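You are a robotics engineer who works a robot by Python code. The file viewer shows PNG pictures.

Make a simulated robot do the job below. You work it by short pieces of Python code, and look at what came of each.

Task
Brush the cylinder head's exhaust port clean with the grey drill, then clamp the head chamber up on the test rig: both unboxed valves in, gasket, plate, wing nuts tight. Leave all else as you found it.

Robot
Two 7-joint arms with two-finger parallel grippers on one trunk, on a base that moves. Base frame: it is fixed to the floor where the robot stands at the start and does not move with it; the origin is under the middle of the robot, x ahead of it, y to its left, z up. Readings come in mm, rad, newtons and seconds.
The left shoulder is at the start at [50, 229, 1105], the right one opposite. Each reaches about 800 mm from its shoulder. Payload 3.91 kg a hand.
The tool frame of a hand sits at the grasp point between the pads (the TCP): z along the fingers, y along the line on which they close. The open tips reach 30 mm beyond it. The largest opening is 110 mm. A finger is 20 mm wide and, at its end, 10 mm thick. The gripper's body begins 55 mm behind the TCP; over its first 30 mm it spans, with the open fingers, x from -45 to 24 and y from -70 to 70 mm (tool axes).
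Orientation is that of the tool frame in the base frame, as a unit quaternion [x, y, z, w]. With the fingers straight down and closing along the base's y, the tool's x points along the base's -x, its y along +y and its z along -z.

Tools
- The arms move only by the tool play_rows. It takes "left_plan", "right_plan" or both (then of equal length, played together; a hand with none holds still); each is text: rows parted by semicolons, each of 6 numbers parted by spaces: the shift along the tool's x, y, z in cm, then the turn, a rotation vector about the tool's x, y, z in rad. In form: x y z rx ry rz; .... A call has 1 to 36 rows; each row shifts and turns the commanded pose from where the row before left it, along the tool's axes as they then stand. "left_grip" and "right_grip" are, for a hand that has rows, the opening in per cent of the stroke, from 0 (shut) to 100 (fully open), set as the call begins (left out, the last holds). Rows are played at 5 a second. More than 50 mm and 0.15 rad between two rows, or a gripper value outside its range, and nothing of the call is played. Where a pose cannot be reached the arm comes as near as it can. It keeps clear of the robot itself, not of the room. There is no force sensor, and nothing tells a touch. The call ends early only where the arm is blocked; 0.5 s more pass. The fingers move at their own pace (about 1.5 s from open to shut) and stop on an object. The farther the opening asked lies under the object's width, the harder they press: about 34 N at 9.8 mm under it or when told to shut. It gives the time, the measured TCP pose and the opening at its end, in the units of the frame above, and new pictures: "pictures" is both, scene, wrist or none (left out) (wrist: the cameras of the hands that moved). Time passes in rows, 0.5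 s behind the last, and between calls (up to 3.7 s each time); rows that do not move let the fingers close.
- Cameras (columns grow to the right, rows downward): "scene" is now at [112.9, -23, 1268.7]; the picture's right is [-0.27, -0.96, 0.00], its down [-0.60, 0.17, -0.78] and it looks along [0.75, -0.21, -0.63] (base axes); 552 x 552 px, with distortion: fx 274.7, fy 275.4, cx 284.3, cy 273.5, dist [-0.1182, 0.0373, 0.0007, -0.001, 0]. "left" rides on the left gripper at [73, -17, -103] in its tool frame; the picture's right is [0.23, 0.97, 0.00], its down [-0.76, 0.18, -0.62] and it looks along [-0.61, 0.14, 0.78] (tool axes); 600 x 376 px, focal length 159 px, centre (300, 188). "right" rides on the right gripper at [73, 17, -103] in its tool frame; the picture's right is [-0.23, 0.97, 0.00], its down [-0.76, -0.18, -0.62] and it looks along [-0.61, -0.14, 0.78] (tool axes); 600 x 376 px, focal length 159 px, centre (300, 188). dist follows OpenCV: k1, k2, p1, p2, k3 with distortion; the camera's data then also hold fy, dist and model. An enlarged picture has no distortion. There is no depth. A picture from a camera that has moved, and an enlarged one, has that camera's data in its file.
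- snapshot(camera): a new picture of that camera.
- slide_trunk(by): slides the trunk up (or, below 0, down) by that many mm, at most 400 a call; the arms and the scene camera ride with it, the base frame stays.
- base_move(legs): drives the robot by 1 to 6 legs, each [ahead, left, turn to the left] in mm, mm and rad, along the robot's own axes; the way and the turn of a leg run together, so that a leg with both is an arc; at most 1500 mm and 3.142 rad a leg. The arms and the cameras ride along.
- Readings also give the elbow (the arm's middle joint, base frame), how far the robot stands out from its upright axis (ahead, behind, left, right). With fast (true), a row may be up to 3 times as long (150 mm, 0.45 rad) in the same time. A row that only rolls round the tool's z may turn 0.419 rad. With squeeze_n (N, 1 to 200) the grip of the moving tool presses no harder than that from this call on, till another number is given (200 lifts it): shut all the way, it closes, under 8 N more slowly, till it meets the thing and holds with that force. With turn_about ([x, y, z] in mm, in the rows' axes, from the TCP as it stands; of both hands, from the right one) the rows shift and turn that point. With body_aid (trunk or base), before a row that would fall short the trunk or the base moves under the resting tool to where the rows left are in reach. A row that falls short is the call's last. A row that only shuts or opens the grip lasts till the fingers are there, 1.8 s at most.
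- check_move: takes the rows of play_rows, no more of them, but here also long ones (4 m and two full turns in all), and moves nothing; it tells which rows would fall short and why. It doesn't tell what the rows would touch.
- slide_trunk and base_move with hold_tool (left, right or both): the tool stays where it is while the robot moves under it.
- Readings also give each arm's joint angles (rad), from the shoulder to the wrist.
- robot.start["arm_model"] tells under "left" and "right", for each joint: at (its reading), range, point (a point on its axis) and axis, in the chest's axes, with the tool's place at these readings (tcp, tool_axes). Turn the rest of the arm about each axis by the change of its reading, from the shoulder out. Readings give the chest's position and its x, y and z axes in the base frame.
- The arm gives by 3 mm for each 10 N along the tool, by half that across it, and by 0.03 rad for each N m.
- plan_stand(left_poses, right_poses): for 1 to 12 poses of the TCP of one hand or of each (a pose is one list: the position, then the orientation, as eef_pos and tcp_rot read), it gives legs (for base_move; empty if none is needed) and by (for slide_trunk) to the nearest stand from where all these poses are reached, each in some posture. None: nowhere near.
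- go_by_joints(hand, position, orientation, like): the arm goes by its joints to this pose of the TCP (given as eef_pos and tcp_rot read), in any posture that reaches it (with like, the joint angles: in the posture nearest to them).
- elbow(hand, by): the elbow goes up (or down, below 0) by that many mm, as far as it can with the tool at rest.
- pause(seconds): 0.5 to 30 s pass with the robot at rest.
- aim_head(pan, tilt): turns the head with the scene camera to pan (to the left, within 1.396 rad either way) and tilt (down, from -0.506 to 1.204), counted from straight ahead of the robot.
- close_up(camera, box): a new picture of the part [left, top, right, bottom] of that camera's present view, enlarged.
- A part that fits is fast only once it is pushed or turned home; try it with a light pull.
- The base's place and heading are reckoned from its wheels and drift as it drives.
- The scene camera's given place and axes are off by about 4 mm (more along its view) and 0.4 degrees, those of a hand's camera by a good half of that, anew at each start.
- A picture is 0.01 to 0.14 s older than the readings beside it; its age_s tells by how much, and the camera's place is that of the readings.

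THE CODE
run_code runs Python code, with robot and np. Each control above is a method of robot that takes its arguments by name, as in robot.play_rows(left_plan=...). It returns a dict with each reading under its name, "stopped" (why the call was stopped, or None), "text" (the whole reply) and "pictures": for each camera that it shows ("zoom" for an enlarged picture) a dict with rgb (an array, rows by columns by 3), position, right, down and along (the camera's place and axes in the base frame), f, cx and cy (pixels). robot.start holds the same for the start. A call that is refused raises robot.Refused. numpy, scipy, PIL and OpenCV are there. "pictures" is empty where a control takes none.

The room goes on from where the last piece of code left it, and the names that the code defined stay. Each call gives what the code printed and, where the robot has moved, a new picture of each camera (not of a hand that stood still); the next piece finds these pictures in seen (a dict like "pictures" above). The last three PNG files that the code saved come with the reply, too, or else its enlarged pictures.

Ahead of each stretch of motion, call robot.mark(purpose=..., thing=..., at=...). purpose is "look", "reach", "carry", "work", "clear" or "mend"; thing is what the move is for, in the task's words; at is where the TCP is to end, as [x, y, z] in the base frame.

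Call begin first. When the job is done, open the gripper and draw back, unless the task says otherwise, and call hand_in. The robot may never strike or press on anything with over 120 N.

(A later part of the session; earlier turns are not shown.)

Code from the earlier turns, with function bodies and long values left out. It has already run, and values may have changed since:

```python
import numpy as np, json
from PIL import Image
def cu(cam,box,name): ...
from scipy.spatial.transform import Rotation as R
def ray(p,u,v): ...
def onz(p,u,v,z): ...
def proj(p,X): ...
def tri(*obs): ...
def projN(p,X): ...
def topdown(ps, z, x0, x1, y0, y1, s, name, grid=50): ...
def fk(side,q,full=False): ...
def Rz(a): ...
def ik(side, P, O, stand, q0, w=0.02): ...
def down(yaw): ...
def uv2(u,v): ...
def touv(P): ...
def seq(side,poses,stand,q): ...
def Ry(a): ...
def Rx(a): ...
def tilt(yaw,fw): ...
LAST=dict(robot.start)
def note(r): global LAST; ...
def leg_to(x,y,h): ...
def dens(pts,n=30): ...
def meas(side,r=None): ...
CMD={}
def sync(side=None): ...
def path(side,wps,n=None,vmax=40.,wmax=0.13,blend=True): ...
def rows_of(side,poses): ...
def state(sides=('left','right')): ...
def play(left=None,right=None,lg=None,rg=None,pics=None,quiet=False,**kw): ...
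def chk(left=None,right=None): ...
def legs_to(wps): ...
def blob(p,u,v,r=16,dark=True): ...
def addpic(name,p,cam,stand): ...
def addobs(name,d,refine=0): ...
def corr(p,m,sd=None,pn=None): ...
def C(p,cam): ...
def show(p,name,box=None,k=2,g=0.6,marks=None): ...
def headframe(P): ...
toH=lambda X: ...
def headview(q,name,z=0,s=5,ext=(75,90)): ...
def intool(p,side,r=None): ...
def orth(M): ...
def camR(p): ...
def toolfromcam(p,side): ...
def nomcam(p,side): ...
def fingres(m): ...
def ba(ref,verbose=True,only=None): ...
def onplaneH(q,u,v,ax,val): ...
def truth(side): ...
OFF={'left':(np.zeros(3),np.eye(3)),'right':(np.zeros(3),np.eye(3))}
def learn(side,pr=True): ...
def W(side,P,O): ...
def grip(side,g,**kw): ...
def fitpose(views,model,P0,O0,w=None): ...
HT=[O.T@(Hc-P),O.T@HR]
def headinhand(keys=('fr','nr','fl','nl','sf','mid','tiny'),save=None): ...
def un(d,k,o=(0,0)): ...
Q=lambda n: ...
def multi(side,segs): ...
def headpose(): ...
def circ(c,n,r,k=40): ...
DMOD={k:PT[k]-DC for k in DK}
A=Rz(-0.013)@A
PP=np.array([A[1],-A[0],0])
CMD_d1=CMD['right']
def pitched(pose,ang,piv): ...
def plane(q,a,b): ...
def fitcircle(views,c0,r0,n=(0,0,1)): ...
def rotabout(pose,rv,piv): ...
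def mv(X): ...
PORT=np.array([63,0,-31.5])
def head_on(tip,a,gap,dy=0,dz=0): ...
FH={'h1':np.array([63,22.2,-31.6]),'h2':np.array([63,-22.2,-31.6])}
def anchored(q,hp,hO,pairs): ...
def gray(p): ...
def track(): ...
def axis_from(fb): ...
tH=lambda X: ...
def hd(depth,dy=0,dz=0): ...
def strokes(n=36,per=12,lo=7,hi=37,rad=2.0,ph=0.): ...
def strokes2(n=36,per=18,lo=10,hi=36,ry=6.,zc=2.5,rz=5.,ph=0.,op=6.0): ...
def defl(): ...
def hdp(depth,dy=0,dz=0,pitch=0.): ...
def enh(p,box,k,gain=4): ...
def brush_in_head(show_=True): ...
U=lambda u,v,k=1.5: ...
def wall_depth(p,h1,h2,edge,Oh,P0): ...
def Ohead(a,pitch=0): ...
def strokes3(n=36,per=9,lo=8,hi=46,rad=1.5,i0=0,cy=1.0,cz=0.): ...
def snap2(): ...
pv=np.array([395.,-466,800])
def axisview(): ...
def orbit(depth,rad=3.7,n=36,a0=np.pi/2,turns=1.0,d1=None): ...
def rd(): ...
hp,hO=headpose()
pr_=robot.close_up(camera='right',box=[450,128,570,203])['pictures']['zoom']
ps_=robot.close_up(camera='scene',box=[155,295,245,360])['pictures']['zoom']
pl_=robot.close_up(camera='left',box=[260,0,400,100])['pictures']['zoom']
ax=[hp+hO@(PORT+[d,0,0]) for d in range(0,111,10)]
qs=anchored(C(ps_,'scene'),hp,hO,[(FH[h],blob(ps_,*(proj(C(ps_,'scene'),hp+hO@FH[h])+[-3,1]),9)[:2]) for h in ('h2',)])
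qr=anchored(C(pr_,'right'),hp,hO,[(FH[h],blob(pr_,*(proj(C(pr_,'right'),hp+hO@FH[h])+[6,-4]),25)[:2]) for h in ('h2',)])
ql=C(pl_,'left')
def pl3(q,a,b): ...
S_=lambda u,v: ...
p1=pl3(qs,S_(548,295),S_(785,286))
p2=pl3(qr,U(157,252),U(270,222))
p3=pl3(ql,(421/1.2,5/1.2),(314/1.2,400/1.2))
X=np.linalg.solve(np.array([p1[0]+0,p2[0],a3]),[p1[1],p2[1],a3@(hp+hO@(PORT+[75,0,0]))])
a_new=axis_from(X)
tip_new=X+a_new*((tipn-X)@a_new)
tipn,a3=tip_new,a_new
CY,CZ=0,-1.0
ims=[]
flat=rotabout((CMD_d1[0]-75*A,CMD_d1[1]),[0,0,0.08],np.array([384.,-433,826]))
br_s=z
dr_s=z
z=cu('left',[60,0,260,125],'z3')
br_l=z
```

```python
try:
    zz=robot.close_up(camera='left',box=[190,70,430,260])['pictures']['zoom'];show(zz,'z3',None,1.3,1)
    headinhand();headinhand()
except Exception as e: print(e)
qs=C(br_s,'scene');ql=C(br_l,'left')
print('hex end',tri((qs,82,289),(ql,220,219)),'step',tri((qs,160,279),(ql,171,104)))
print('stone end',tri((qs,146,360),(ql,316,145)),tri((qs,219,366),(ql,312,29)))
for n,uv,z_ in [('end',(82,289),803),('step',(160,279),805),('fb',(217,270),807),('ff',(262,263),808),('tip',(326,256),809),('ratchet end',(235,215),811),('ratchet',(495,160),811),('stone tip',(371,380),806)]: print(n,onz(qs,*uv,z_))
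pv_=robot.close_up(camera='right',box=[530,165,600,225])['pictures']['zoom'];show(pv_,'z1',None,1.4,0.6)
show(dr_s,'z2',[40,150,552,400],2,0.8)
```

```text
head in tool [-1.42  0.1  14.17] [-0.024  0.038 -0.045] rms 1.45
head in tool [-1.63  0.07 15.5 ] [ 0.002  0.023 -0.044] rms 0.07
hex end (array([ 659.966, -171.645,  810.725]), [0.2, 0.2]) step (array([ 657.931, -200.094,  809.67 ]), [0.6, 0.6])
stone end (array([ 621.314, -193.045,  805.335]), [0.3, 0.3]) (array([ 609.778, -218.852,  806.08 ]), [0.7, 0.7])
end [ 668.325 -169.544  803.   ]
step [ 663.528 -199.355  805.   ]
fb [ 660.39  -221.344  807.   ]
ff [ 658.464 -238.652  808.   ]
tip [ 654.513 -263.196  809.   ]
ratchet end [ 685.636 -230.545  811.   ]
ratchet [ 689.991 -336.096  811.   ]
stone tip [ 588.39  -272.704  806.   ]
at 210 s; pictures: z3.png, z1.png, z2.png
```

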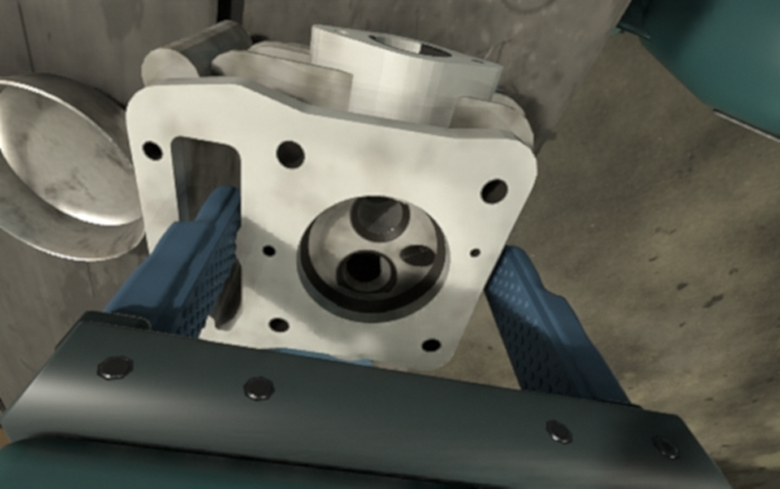

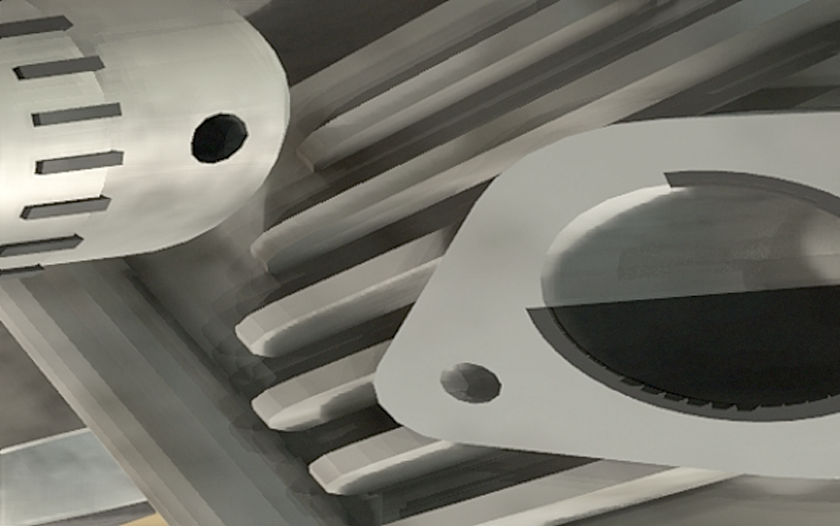

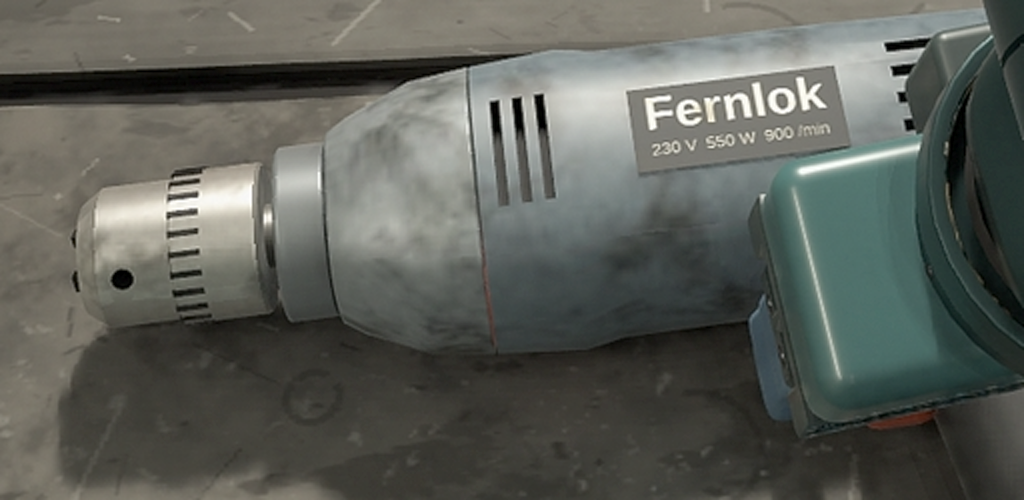

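```python
def tool_for_head(Ph,yaw):
    Oh=Rz(yaw);O=Oh@HT[1].T;return np.array(Ph,float)-O@HT[0],O
learn('left')
yawP=-1.72;Hset=np.array([578,-405,877.3])
Ps,Os=tool_for_head(Hset,yawP)
P,O=CMD['left']
pl=multi('left',[([(P+[3,0,45],O),W('left',Ps+[-50,215,85],Os),W('left',Ps+[-5,30,80],Os),W('left',Ps+[0,0,25],Os)],dict(n=15)),([W('left',Ps+[0,0,-0.5],Os)],dict(n=4))])
chk(left=pl)
robot.mark(purpose='mend',thing='cylinder head',at=list(Ps))
r=play(left=pl,right=[CMD['right']],rg=61.5,pics='both')
print(defl());headinhand();print(headpose())
```

```text
left true [ 482.65 -122.01  906.49] cmd-true [ 0.07 -2.01  1.81] [ 0.003 -0.005  0.001]
every row is in reach
left pos [ 576.8 -409.2  892.6] dP [-1.  -0.2 -1.5] dR [0.003 0.003 0.002] w 93.0 q [ 1.49  0.14 -1.51  1.19 -1.67  1.61 -0.44]
right pos [ 380.9 -431.4  836.4] dP [ 1.7 -0.6 -0. ] dR [0.001 0.    0.006] w 68.4 q [ 1.41  0.56 -1.76  2.29  0.95 -1.45  1.57]
(array([1.7, 0.5, 0. ]), array([ 0.005,  0.001, -0.   ]))
head in tool [-1.8   0.03 15.47] [-0.004  0.031 -0.043] rms 0.44
(array([ 579.873, -406.251,  878.676]), array([[-0.149,  0.989,  0.004],
       [-0.989, -0.149, -0.002],
       [-0.001, -0.004,  1.   ]]))
at 215 s; pictures: scene, right, left, 348_zoom.png
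```

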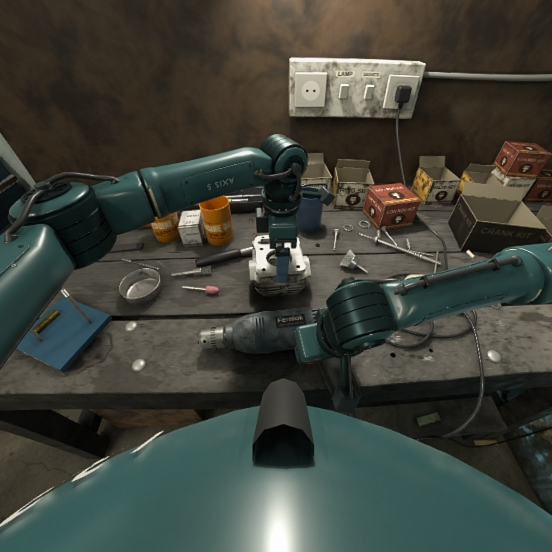

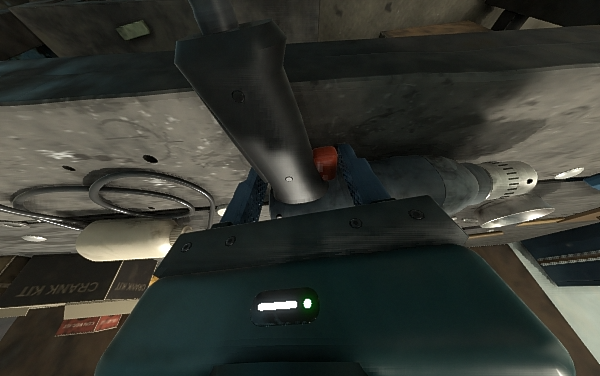

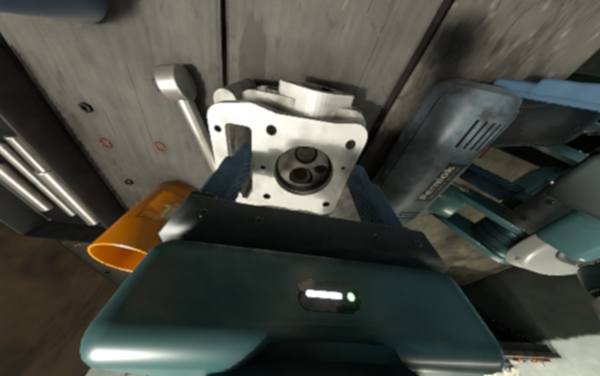

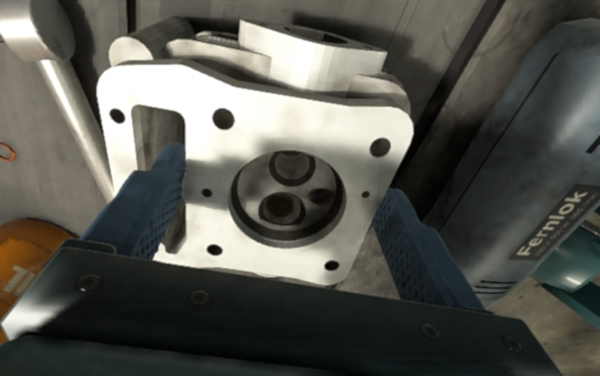

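```python
HEADREST=headpose();CMD_head=CMD['left']
P,O=CMD['left']
robot.mark(purpose='mend',thing='brush of the grey drill',at=[657,-210,832])
r=play(left=[(P,O)]*2+path('left',[(P+[0,0,40],O)],n=3),lg=94,quiet=True)
bt=onz(C(br_s,'scene'),326,256,809.8);be=onz(C(br_s,'scene'),82,289,809.8);print(bt,be)
bd=(be-bt)/np.linalg.norm(be-bt);yawB=np.arctan2(-bd[1],-bd[0])+2*np.pi;print(yawB,np.linalg.norm(be-bt))
Gb=be-39*bd
OFF['left']=(np.array([-0.8,-0.5,0.5]),R.from_rotvec([.003,-.002,.001]).as_matrix())
y0=1.42
pl=path('left',[W('left',[600,-350,950],down(y0+1.0)),W('left',[635,-270,935],down(y0+2.1)),W('left',[Gb[0],Gb[1],880],down(yawB))],wmax=0.145,n=25)
chk(left=pl)
r=play(left=pl,lg=21,pics='both');learn('left')
bl2=cu('left',[200,20,420,200],'z1')
```

```text
[ 653.673 -263.265  809.8  ] [ 661.072 -171.5    809.8  ]
4.631926575361743 92.06267491029467
every row is in reach
left pos [ 658.3 -210.3  879.4] dP [ 1.2  0.6 -1.1] dR [-0.004  0.001 -0.004] w 23.8 q [ 1.4   0.64 -1.41  1.36 -1.72  1.6   2.46]
left true [ 658.74 -209.47  879.18] cmd-true [-1.6  -1.41  1.32] [ 0.004 -0.002  0.003]
at 223 s; pictures: scene, left, z1.png
```

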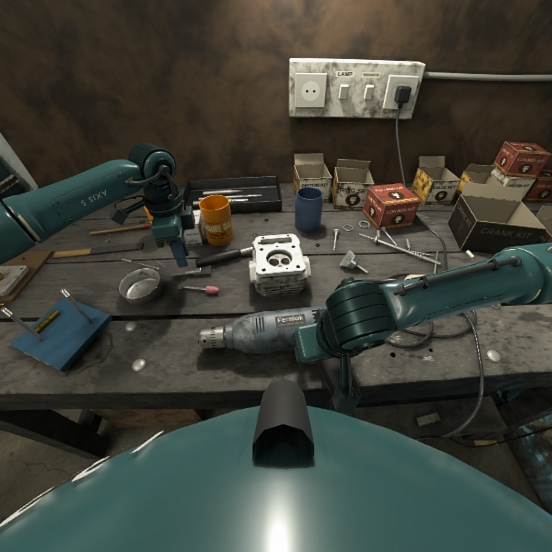

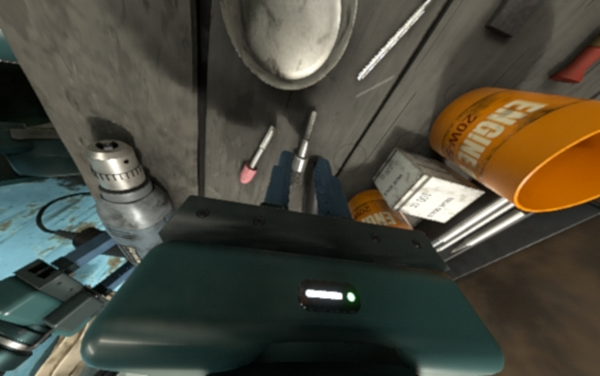

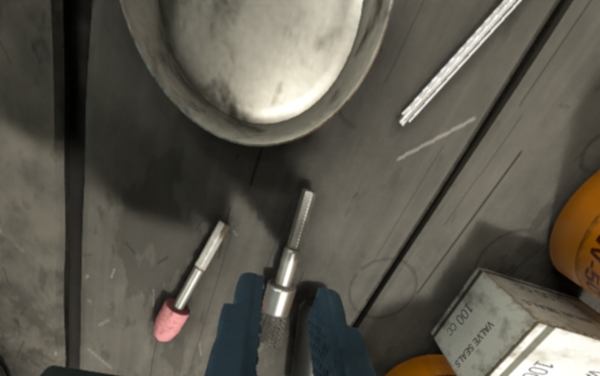

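```python
ck1=cu('left',[70,125,170,210],'z2')
bl3=cu('left',[260,95,360,185],'z1')
bs3=cu('scene',[190,305,260,370],'z3')
ql=C(bl2,'left');qs=C(br_s,'scene')
print(tri((qs,82,289),(ql,308,191)),tri((qs,160,279),(ql,291,252)),tri((qs,217,270),(ql,282,287)))
```

```text
(array([ 664.226, -170.996,  807.076]), [0.4, 0.4]) (array([ 660.368, -201.134,  809.017]), [1.2, 1.2]) (array([ 658.666, -222.508,  809.61 ]), [1.1, 1.1])
at 223 s; pictures: z2.png, z1.png, z3.png
```

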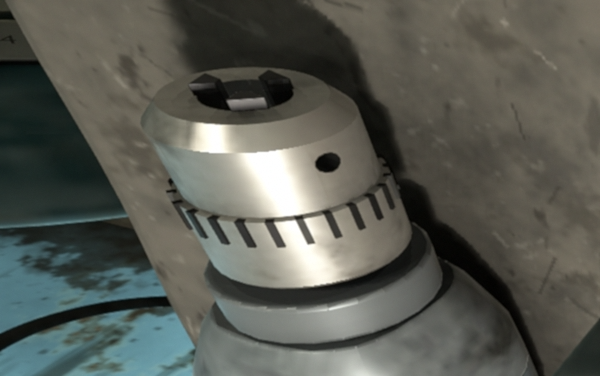

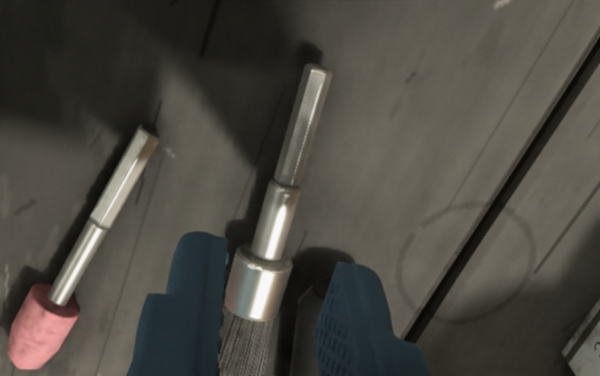

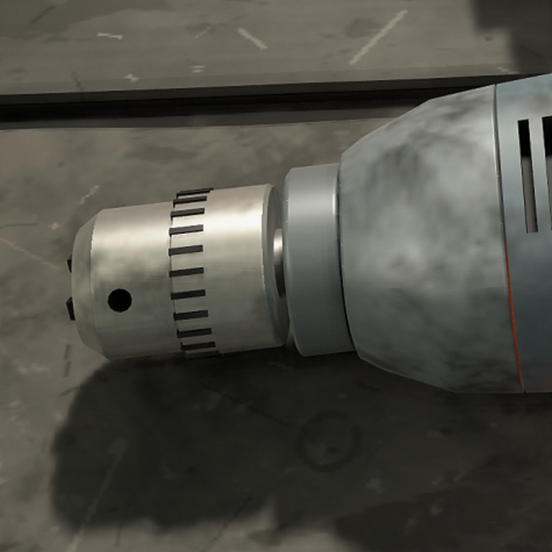

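```python
CK_l=C(ck1,'left');CK_s=C(bs3,'scene')
Gb=np.array([659.3,-210.3,831.8])
r=play(left=path('left',[W('left',Gb,down(yawB))],n=5),quiet=True);print(truth('left')[0])
r=grip('left',0,pics='wrist')
bl4=cu('left',[250,70,390,190],'z1')
bs4=cu('scene',[160,240,250,310],'z2')
```

```text
[ 658.99  -211.754  830.925]
left pos [ 658.8 -210.1  832.4] dP [ 1.1  1.6 -0.7] dR [-0.001  0.005 -0.   ] w 8.1 q [ 1.32  0.62 -1.44  1.32 -1.76  1.52  2.46]
at 225 s; pictures: scene, left, z1.png, z2.png
```

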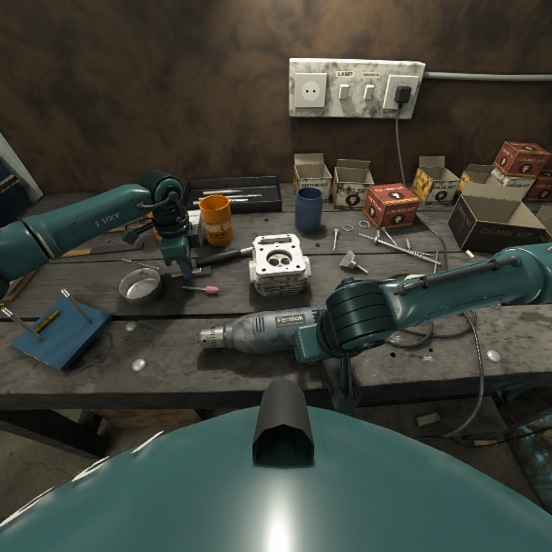

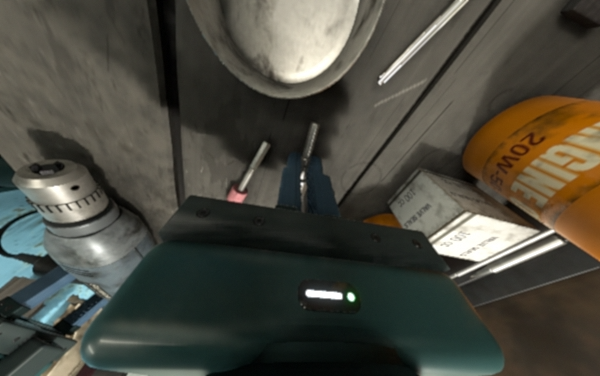

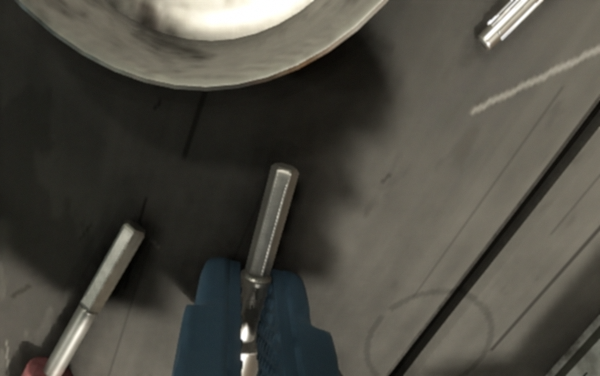

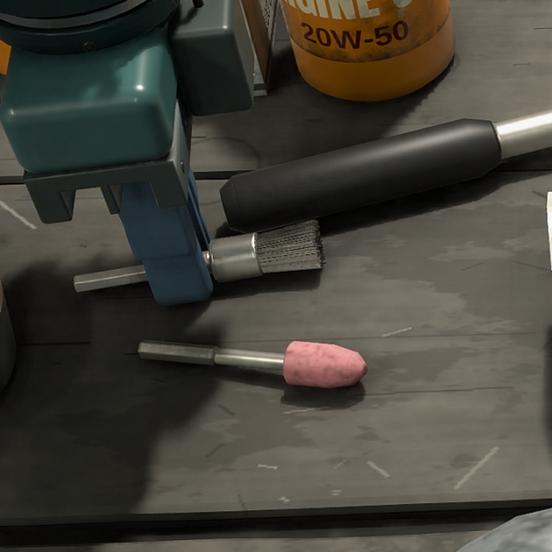

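```python
ck2=cu('left',[0,145,150,260],'z1');ck3=cu('right',[440,135,560,215],'z2');ck4=cu('scene',[190,295,310,385],'z3')
q=C(nomcam(bl4,'left'),'left')
def ony(q,u,v,y=0):
    o,d=ray(q,u,v);return o+d*(y-o[1])/d[1]
print('in tool',ony(q,285,168),ony(q,257,279),onz(q,285,168,22),onz(q,257,279,22))
P,O=truth('left');qs=C(bs4,'scene');ql=C(bl4,'left')
X,e=tri((qs,76,285),(ql,285,168));print(O.T@(X-P),e)
```

```text
in tool [39.711  0.    25.7  ] [10.43   0.    20.563] [40.702 -0.581 22.   ] [ 9.693  0.235 22.   ]
[40.719 -0.685 24.955] [0.9, 0.9]
at 225 s; pictures: z1.png, z2.png, z3.png
```

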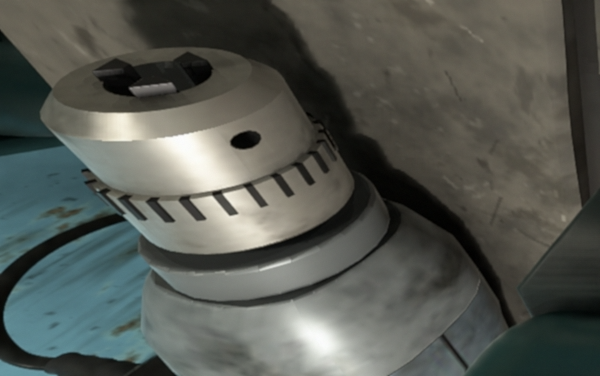

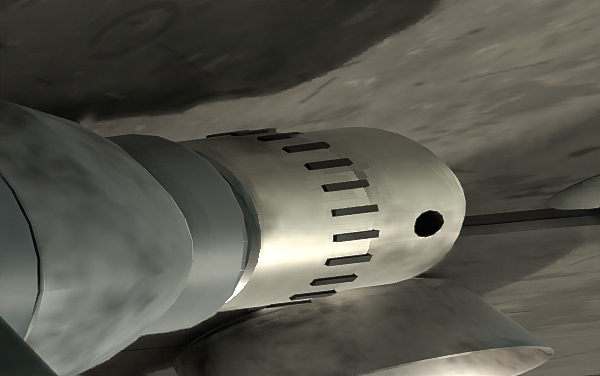

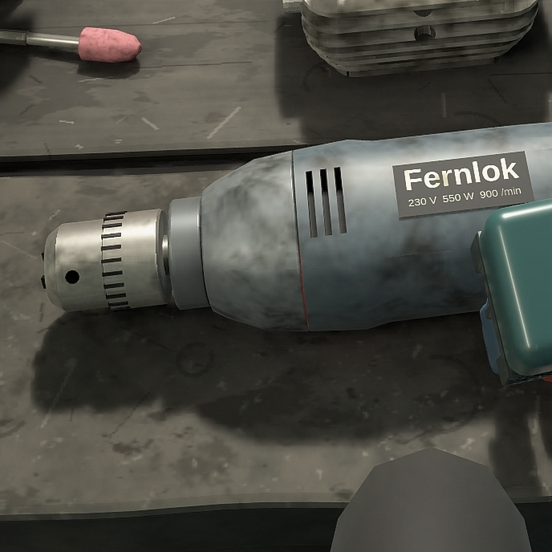

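```python
q2,q3,q4=C(ck2,'left'),C(ck3,'right'),C(ck4,'scene')
kh,e=tri((q2,245,140),(CK_l,328,162),(q4,72,276),(q3,428,223));print('key hole',kh,e)
def anch_pt(q,X,uv):
    d=np.array(uv)-proj(q,X);q=dict(q);q['cx']+=d[0];q['cy']+=d[1];return q
q2a,q1a,q4a,q3a=anch_pt(q2,kh,(245,140)),anch_pt(CK_l,kh,(328,162)),anch_pt(q4,kh,(72,276)),anch_pt(q3,kh,(428,223))
M,e=tri((q2a,158,75),(q1a,241,92),(q4a,53,268));print('mouth',M,e)
Dp,DO,e=fitpose([(q4a,dict(lab1=np.array((392,166)),lab2=np.array((524,151)),lab3=np.array((533,203)),lab4=np.array((399,220))))],DMOD,np.array([385,-433,826.]),Rz(0.12),w=np.array([.1,.1,2,300,30,0]))
print(Dp,R.from_matrix(DO).as_rotvec(),e,DO@[0.186,0.982,0.01])
p1=pl3(q4a,(53,268),(300,241));p2=pl3(q2a,(158,75),(265,250));p3=pl3(q3a,(400,203),(150,240))
for a_,b_ in [(p1,p2),(p2,p3)]:
    d=np.cross(a_[0],b_[0]);d/=np.linalg.norm(d);print(d*np.sign(d[1]))
```

```text
key hole [ 461.769 -239.466  831.599] [10.1, 9.5, 8.0, 13.9]
mouth [ 460.761 -224.838  835.239] [4.7, 5.0, 9.2]
[ 383.506 -437.006  826.142] [-0.004 -0.058  0.058] 0.78449911350941 [0.128 0.991 0.015]
[ 0.2    0.977 -0.081]
[ 0.218  0.973 -0.068]
at 225 s; pictures: none, as the robot has not moved
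```

```python
print('kh near',tri((q4,72,276),(CK_s,120,300),(q3,428,223)),'kh far',tri((q2,245,140),(CK_l,328,162)))
M,e=tri((q2,158,75),(CK_l,241,92),(q4,53,268));print('mouth',M,e,tri((q2,158,75),(CK_l,241,92)))
Dp,DO,e=fitpose([(q4,dict(lab1=np.array((392,166)),lab2=np.array((524,151)),lab3=np.array((533,203)),lab4=np.array((399,220))))],DMOD,np.array([385,-433,826.]),Rz(0.12),w=np.array([.1,.1,2,300,30,0]))
ad=DO@np.array([0.186,0.982,0.01]);print(Dp,R.from_matrix(DO).as_rotvec(),e,ad,Dp+DO@DMOD['tip']-75*ad)
p1=pl3(q4,(53,268),(300,241));p2=pl3(q2,(158,75),(265,250));p3=pl3(q3,(400,203),(150,240))
for a_,b_ in [(p1,p2),(p2,p3)]:
    d=np.cross(a_[0],b_[0]);d/=np.linalg.norm(d);print(d*np.sign(d[1]))
for q,n in [(q2,'z1'),(q3,'z2'),(q4,'z3')]:
    show(q,n,None,1.3,0.8,[np.concatenate([circ(M-ad*5,ad,20.5),circ(M-ad*40,ad,20.5),circ(M,ad,8,16)])])
```

```text
kh near (array([ 447.436, -237.001,  841.77 ]), [0.2, 0.4, 0.5]) kh far (array([ 473.594, -243.086,  833.385]), [0.6, 0.6])
mouth [ 460.647 -228.166  830.099] [1.0, 0.9, 0.1] (array([ 454.642, -231.278,  825.891]), [0.7, 0.7])
[ 375.949 -431.162  826.007] [-0.002 -0.028  0.057] 0.5329206850649093 [0.129 0.991 0.012] [ 456.226 -224.93   835.942]
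[ 0.187  0.98  -0.062]
[ 0.195  0.979 -0.056]
at 225 s; pictures: z1.png, z2.png, z3.png
```

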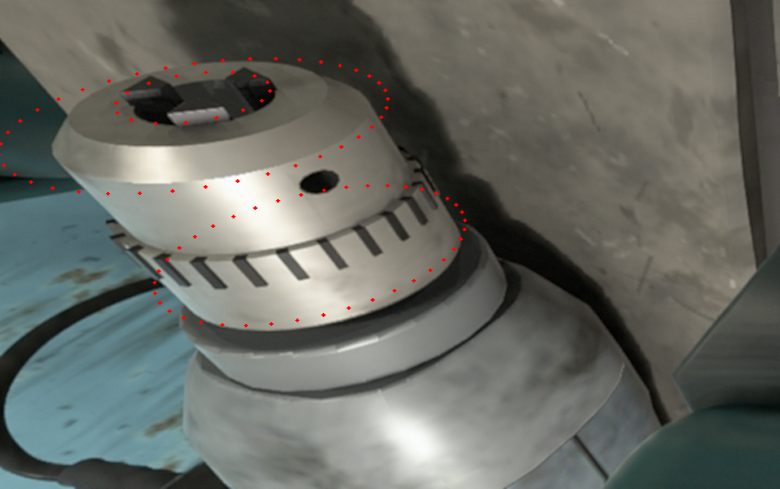

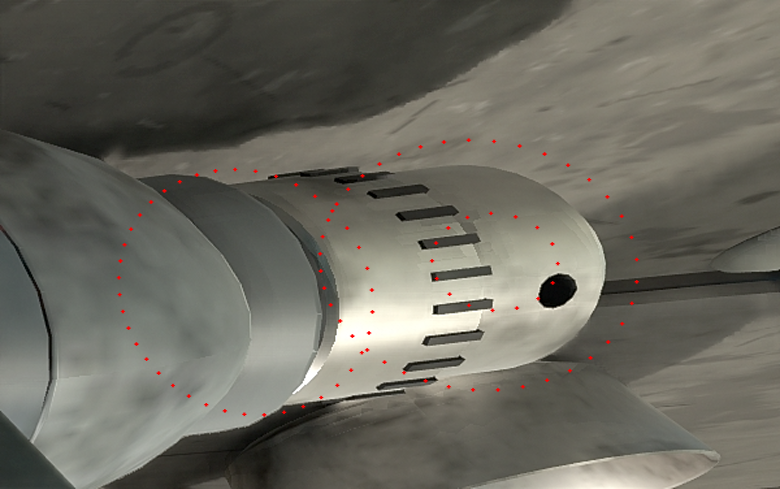

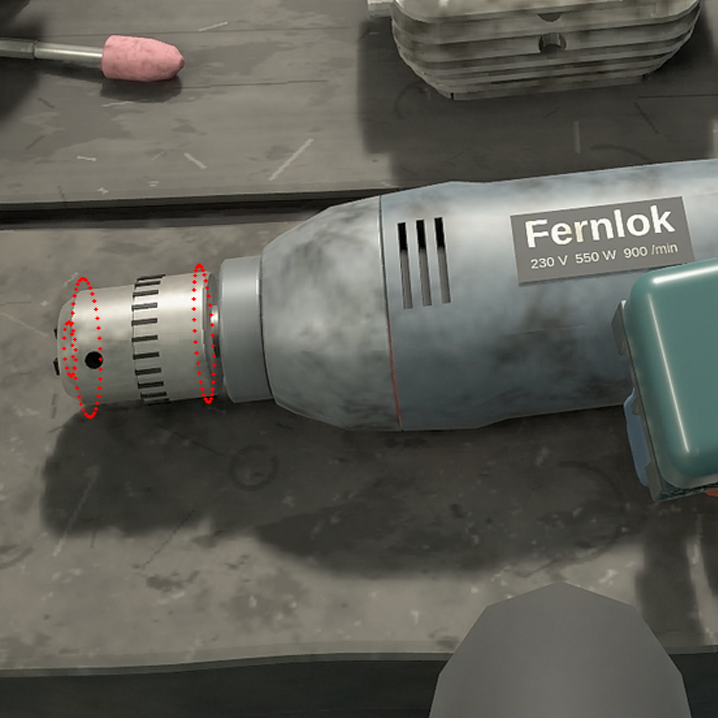

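```python
d=np.cross(p1[0],[0,0,1]);d/=np.linalg.norm(d);ad=d*np.sign(d[1]);print(ad)
M=np.array([459.3,-228.8,831.0]);BE=np.array([40.3,-0.3,23.3])
yawI=np.arctan2(ad[1],ad[0]);Oi=down(yawI)
Pi=M+14*ad-Oi@BE;print(Pi,yawI)
P,O=CMD['left']
pl=path('left',[(P+[0,0,25],O),W('left',[610,-195,900],down(yawB-1.0)),W('left',[530,-165,905],down(yawB-2.1)),W('left',Pi+[2,10,25],Oi),W('left',Pi,Oi)],wmax=0.145,n=28)
chk(left=pl)
robot.mark(purpose='mend',thing='brush of the grey drill',at=list(Pi))
r=play(left=pl,pics='both');learn('left')
i_l=cu('left',[240,0,420,170],'z1');i_s=cu('scene',[150,300,250,380],'z2');i_r=cu('right',[480,135,600,215],'z3')
```

```text
[ 0.149  0.989 -0.   ]
[ 467.104 -175.063  854.3  ] 1.4210576223073272
every row is in reach
left pos [ 466.2 -174.9  855.6] dP [ 0.7  1.6 -0. ] dR [ 0.003 -0.003 -0.   ] w 8.0 q [ 1.35  0.98 -1.53  2.21 -1.76  1.53 -0.22]
left true [ 466.35 -174.3   854.26] cmd-true [-0.85 -2.17  1.35] [0.    0.002 0.001]
at 231 s; pictures: scene, left, z1.png, z2.png, z3.png
```

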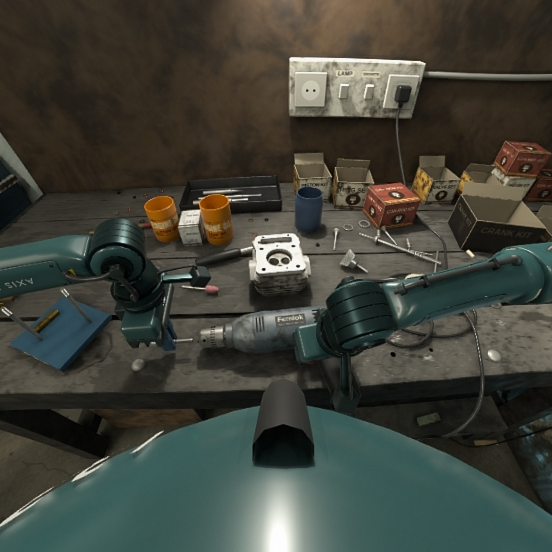

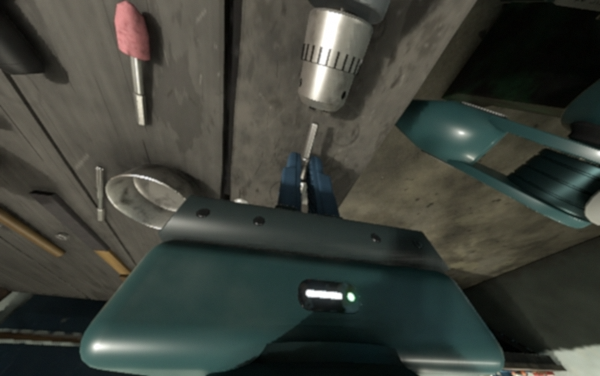

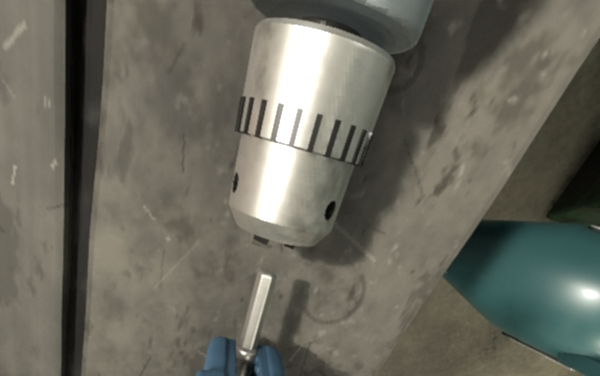

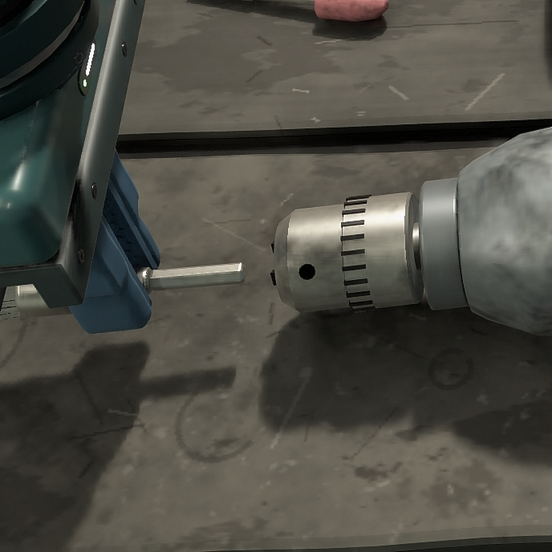

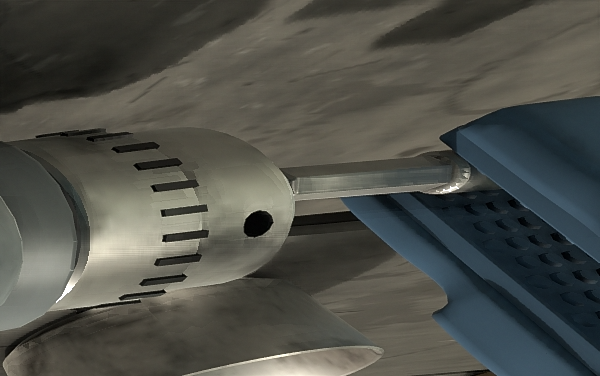

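```python
ql,qs,qr=C(i_l,'left'),C(i_s,'scene'),C(i_r,'right')
def bis(q,a,b):
    o,d1=ray(q,*a);_,d2=ray(q,*b);d=d1+d2;return d/np.linalg.norm(d)
def plane_bis(q,f1,f2,r1,r2):
    o=np.array(q['position']);n=np.cross(bis(q,f1,f2),bis(q,r1,r2));n/=np.linalg.norm(n);return n,n@o
def line2(pa,pb,X0):
    d=np.cross(pa[0],pb[0]);d/=np.linalg.norm(d);d*=np.sign(d[1])
    return np.linalg.solve(np.array([pa[0],pb[0],d]),[pa[1],pb[1],d@X0]),d
cl=plane_bis(ql,(229,205),(333,229),(254,32),(395,64));cs=plane_bis(qs,(293,210),(299,311),(408,193),(415,304));cr=plane_bis(qr,(190,128),(225,280),(50,141),(85,310))
hl=pl3(ql,(266,275),(247,345));hs=pl3(qs,(243,272),(152,279));hr=pl3(qr,(300,180),(435,173))
for nm,(a_,b_,c_,d_) in dict(scene=(cl,cs,hl,hs),right=(cl,cr,hl,hr)).items():
    X1,d1=line2(a_,b_,M);X2,d2=line2(c_,d_,M);print(nm,'chuck',X1,d1,'hex',X2,d2,'diff',X1-X2)
E,e=tri((ql,266,275),(qs,243,272));N,e2=tri((ql,274,242),(qs,276,263));print(E,e,N,e2)
show(qs,'z1',[130,170,450,340],3,0.8);show(ql,'z2',[200,150,400,376],3.5,0.8)
```

```text
scene chuck [ 459.414 -228.849  831.932] [0.132 0.991 0.036] hex [ 458.736 -228.56   828.458] [0.15  0.987 0.06 ] diff [ 0.678 -0.289  3.474]
right chuck [ 459.325 -228.796  831.281] [ 0.123  0.992 -0.027] hex [ 458.589 -228.377  827.315] [0.153 0.985 0.084] diff [ 0.736 -0.419  3.967]
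[ 461.03  -213.706  829.38 ] [0.5, 0.5] [ 460.066 -224.969  831.415] [0.4, 0.4]
at 231 s; pictures: z1.png, z2.png
```

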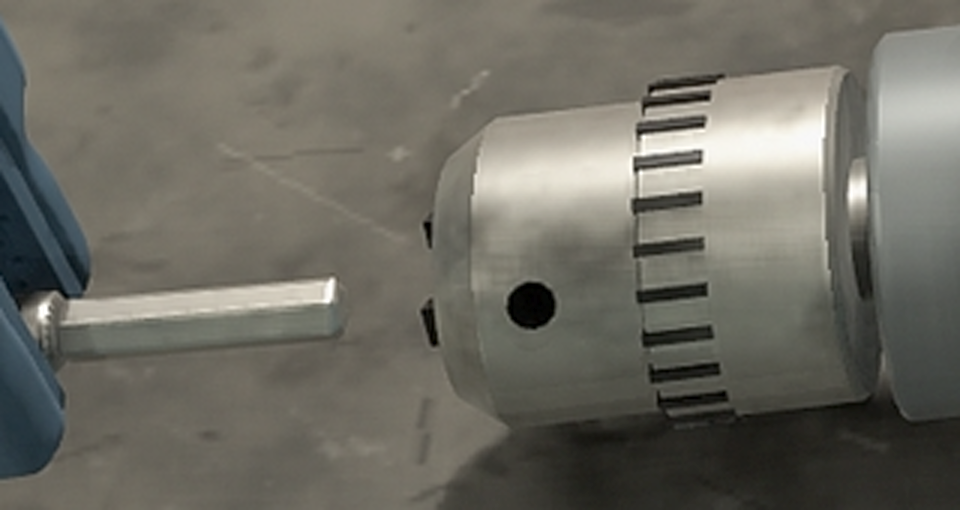

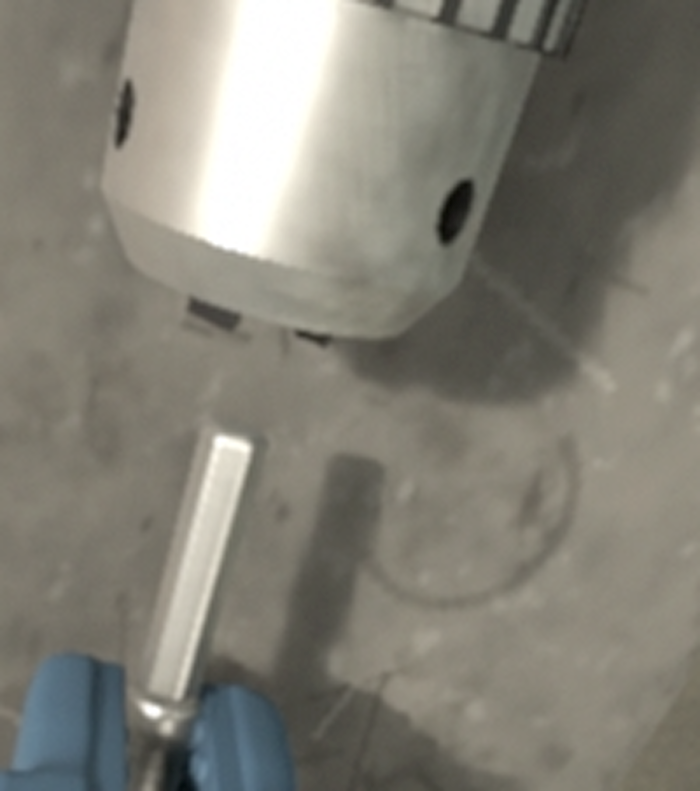

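```python
def rot_between(a,b):
    a=np.array(a)/np.linalg.norm(a);b=np.array(b)/np.linalg.norm(b);c=np.cross(a,b);s=np.linalg.norm(c)
    return c/max(s,1e-9)*np.arctan2(s,a@b)
ad=np.array([0.13,0.991,0.005]);ad/=np.linalg.norm(ad)
Pt_,Ot_=truth('left');P1,O1=rotabout((Pt_,Ot_),rot_between([0.151,0.986,0.065],ad),E);P1=P1+[0.4,0,2.4]
robot.mark(purpose='mend',thing='brush of the grey drill',at=list(P1-31*ad))
ims=[];Pr0=truth('right')[0]
def snapI():
    ims.append(robot.close_up(camera='scene',box=[165,315,245,365])['pictures']['zoom']['rgb'][170:370,20:520])
r=play(left=path('left',[W('left',P1-4*ad,O1)],n=2)+[W('left',P1-s*ad,O1) for s in (9,14,18,20)],quiet=True);print(20,defl(),truth('right')[0]-Pr0);snapI()
if abs(defl()[0][1]+OFF['left'][0][1])<2.5:
    r=play(left=[W('left',P1-s*ad,O1) for s in (23,26)],quiet=True);print(26,defl(),truth('right')[0]-Pr0);snapI()
    r=play(left=[W('left',P1-s*ad,O1) for s in (29,32,34)],quiet=True);print(34,defl(),truth('right')[0]-Pr0);snapI()
Image.fromarray(np.concatenate(ims,0)).save('z1.png')
i_l=cu('left',[240,30,420,180],'z2');print(OFF['left'])
```

```text
20 (array([ 1.7,  3.6, -0.5]), array([ 0.007, -0.002,  0.001])) [-0.037  0.059 -0.009]
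26 (array([ 2.8,  4.2, -1. ]), array([ 0.008, -0.005,  0.003])) [-1.55   0.793  0.753]
34 (array([ 4.8,  7.6, -1.5]), array([ 0.02 , -0.006,  0.009])) [-1.441 -0.972 -0.118]
(array([-0.851, -2.171,  1.354]), array([[ 1.   , -0.001,  0.002],
       [ 0.001,  1.   , -0.   ],
       [-0.002,  0.   ,  1.   ]]))
at 234 s; pictures: scene, left, z1.png, z2.png
```

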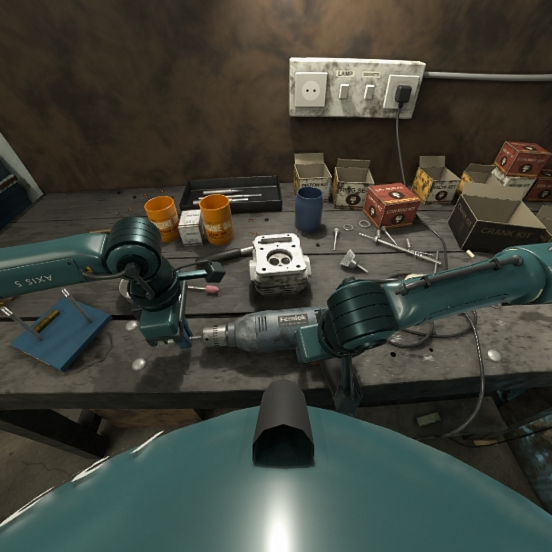

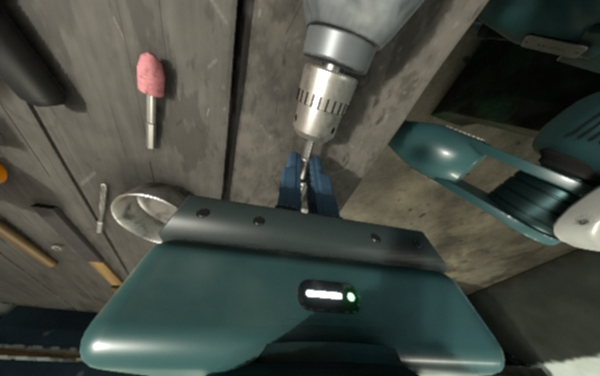

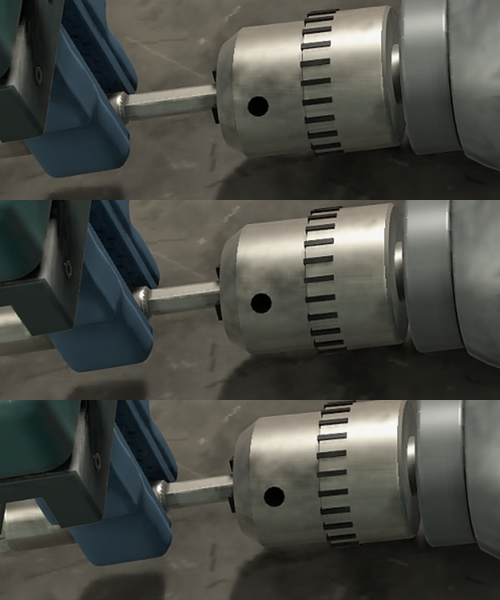

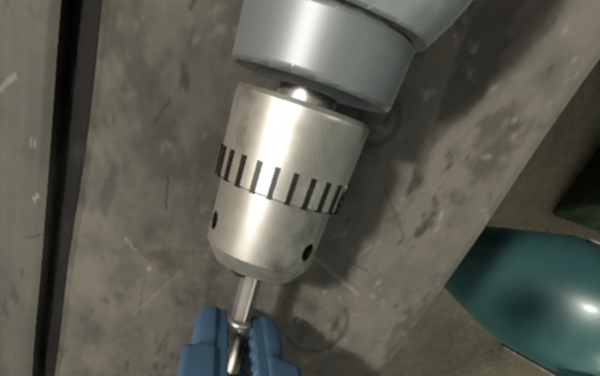

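```python
ims=[];snapI()
r=play(left=[W('left',P1-s*ad,O1) for s in (36,38,40)],quiet=True);print(40,defl(),truth('right')[0]-Pr0,LAST['right_gripper_width']);snapI()
Image.fromarray(np.concatenate(ims,0)).resize((1000,800),Image.BICUBIC).save('z1.png')
i_l=cu('left',[260,80,380,180],'z2')
z=cu('right',[250,120,400,220],'z3')
```

```text
40 (array([ 5.4,  7.1, -1.9]), array([ 0.026, -0.007,  0.008])) [-1.227 -2.795 -0.577] 70.1
at 235 s; pictures: scene, left, z1.png, z2.png, z3.png
```

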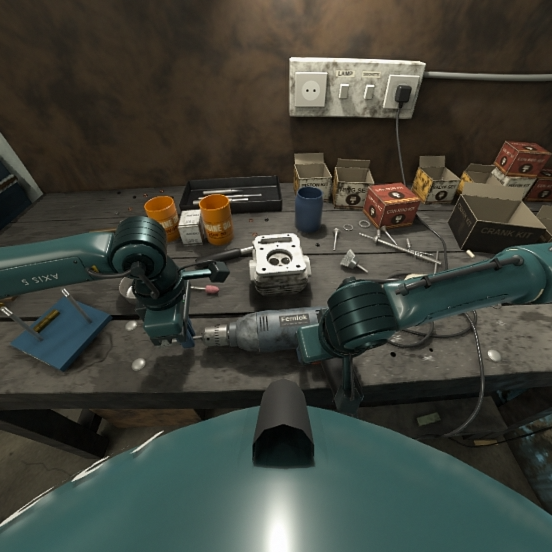

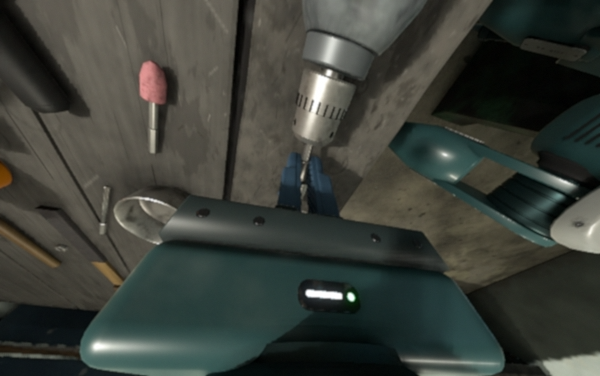

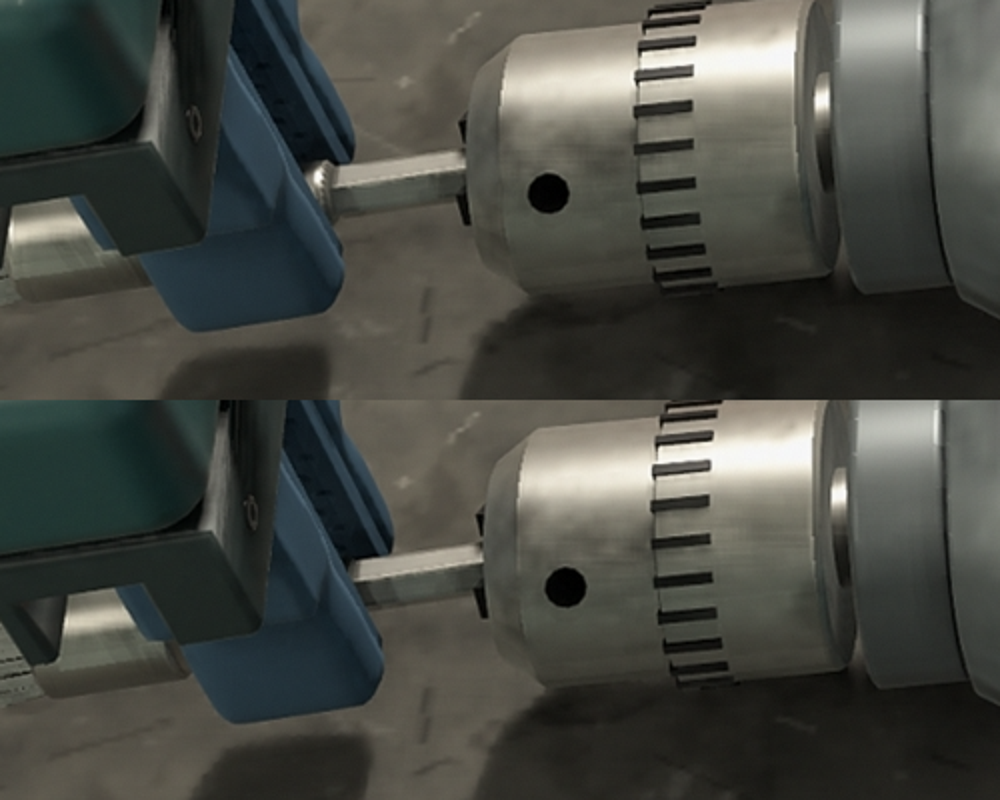

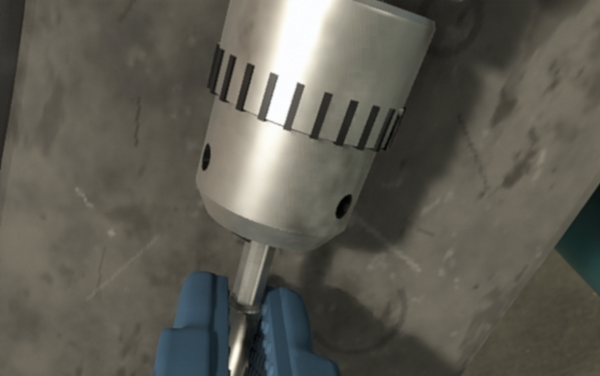

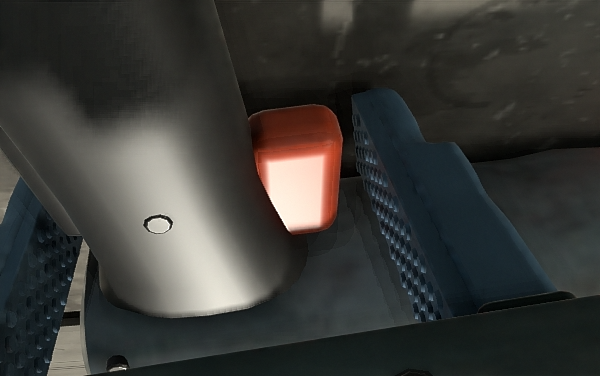

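```python
r=play(left=[W('left',P1-s*ad,O1) for s in (37,34.5)],quiet=True);print(defl())
Pc=P1-34.5*ad
Ob_=down(np.arctan2(ad[1],ad[0]))
back=M+88*ad+[0,0,19]+10*ad
r=play(left=[CMD['left']]*2+path('left',[W('left',back,Ob_)],n=5),lg=29,quiet=True)
r=grip('left',0,pics='wrist')
i_l=cu('left',[240,0,420,170],'z1');i_s=cu('scene',[140,300,250,380],'z2')
```

```text
(array([ 4.4,  3. , -1.9]), array([ 0.013, -0.006,  0.006]))
left pos [ 469.7 -133.2  852. ] dP [-1.5  0.6  0.2] dR [-0.    -0.002  0.   ] w 0.0 q [ 1.31  1.14 -1.5   2.23 -1.76  1.5  -0.32]
at 239 s; pictures: scene, right, left, z1.png, z2.png
```

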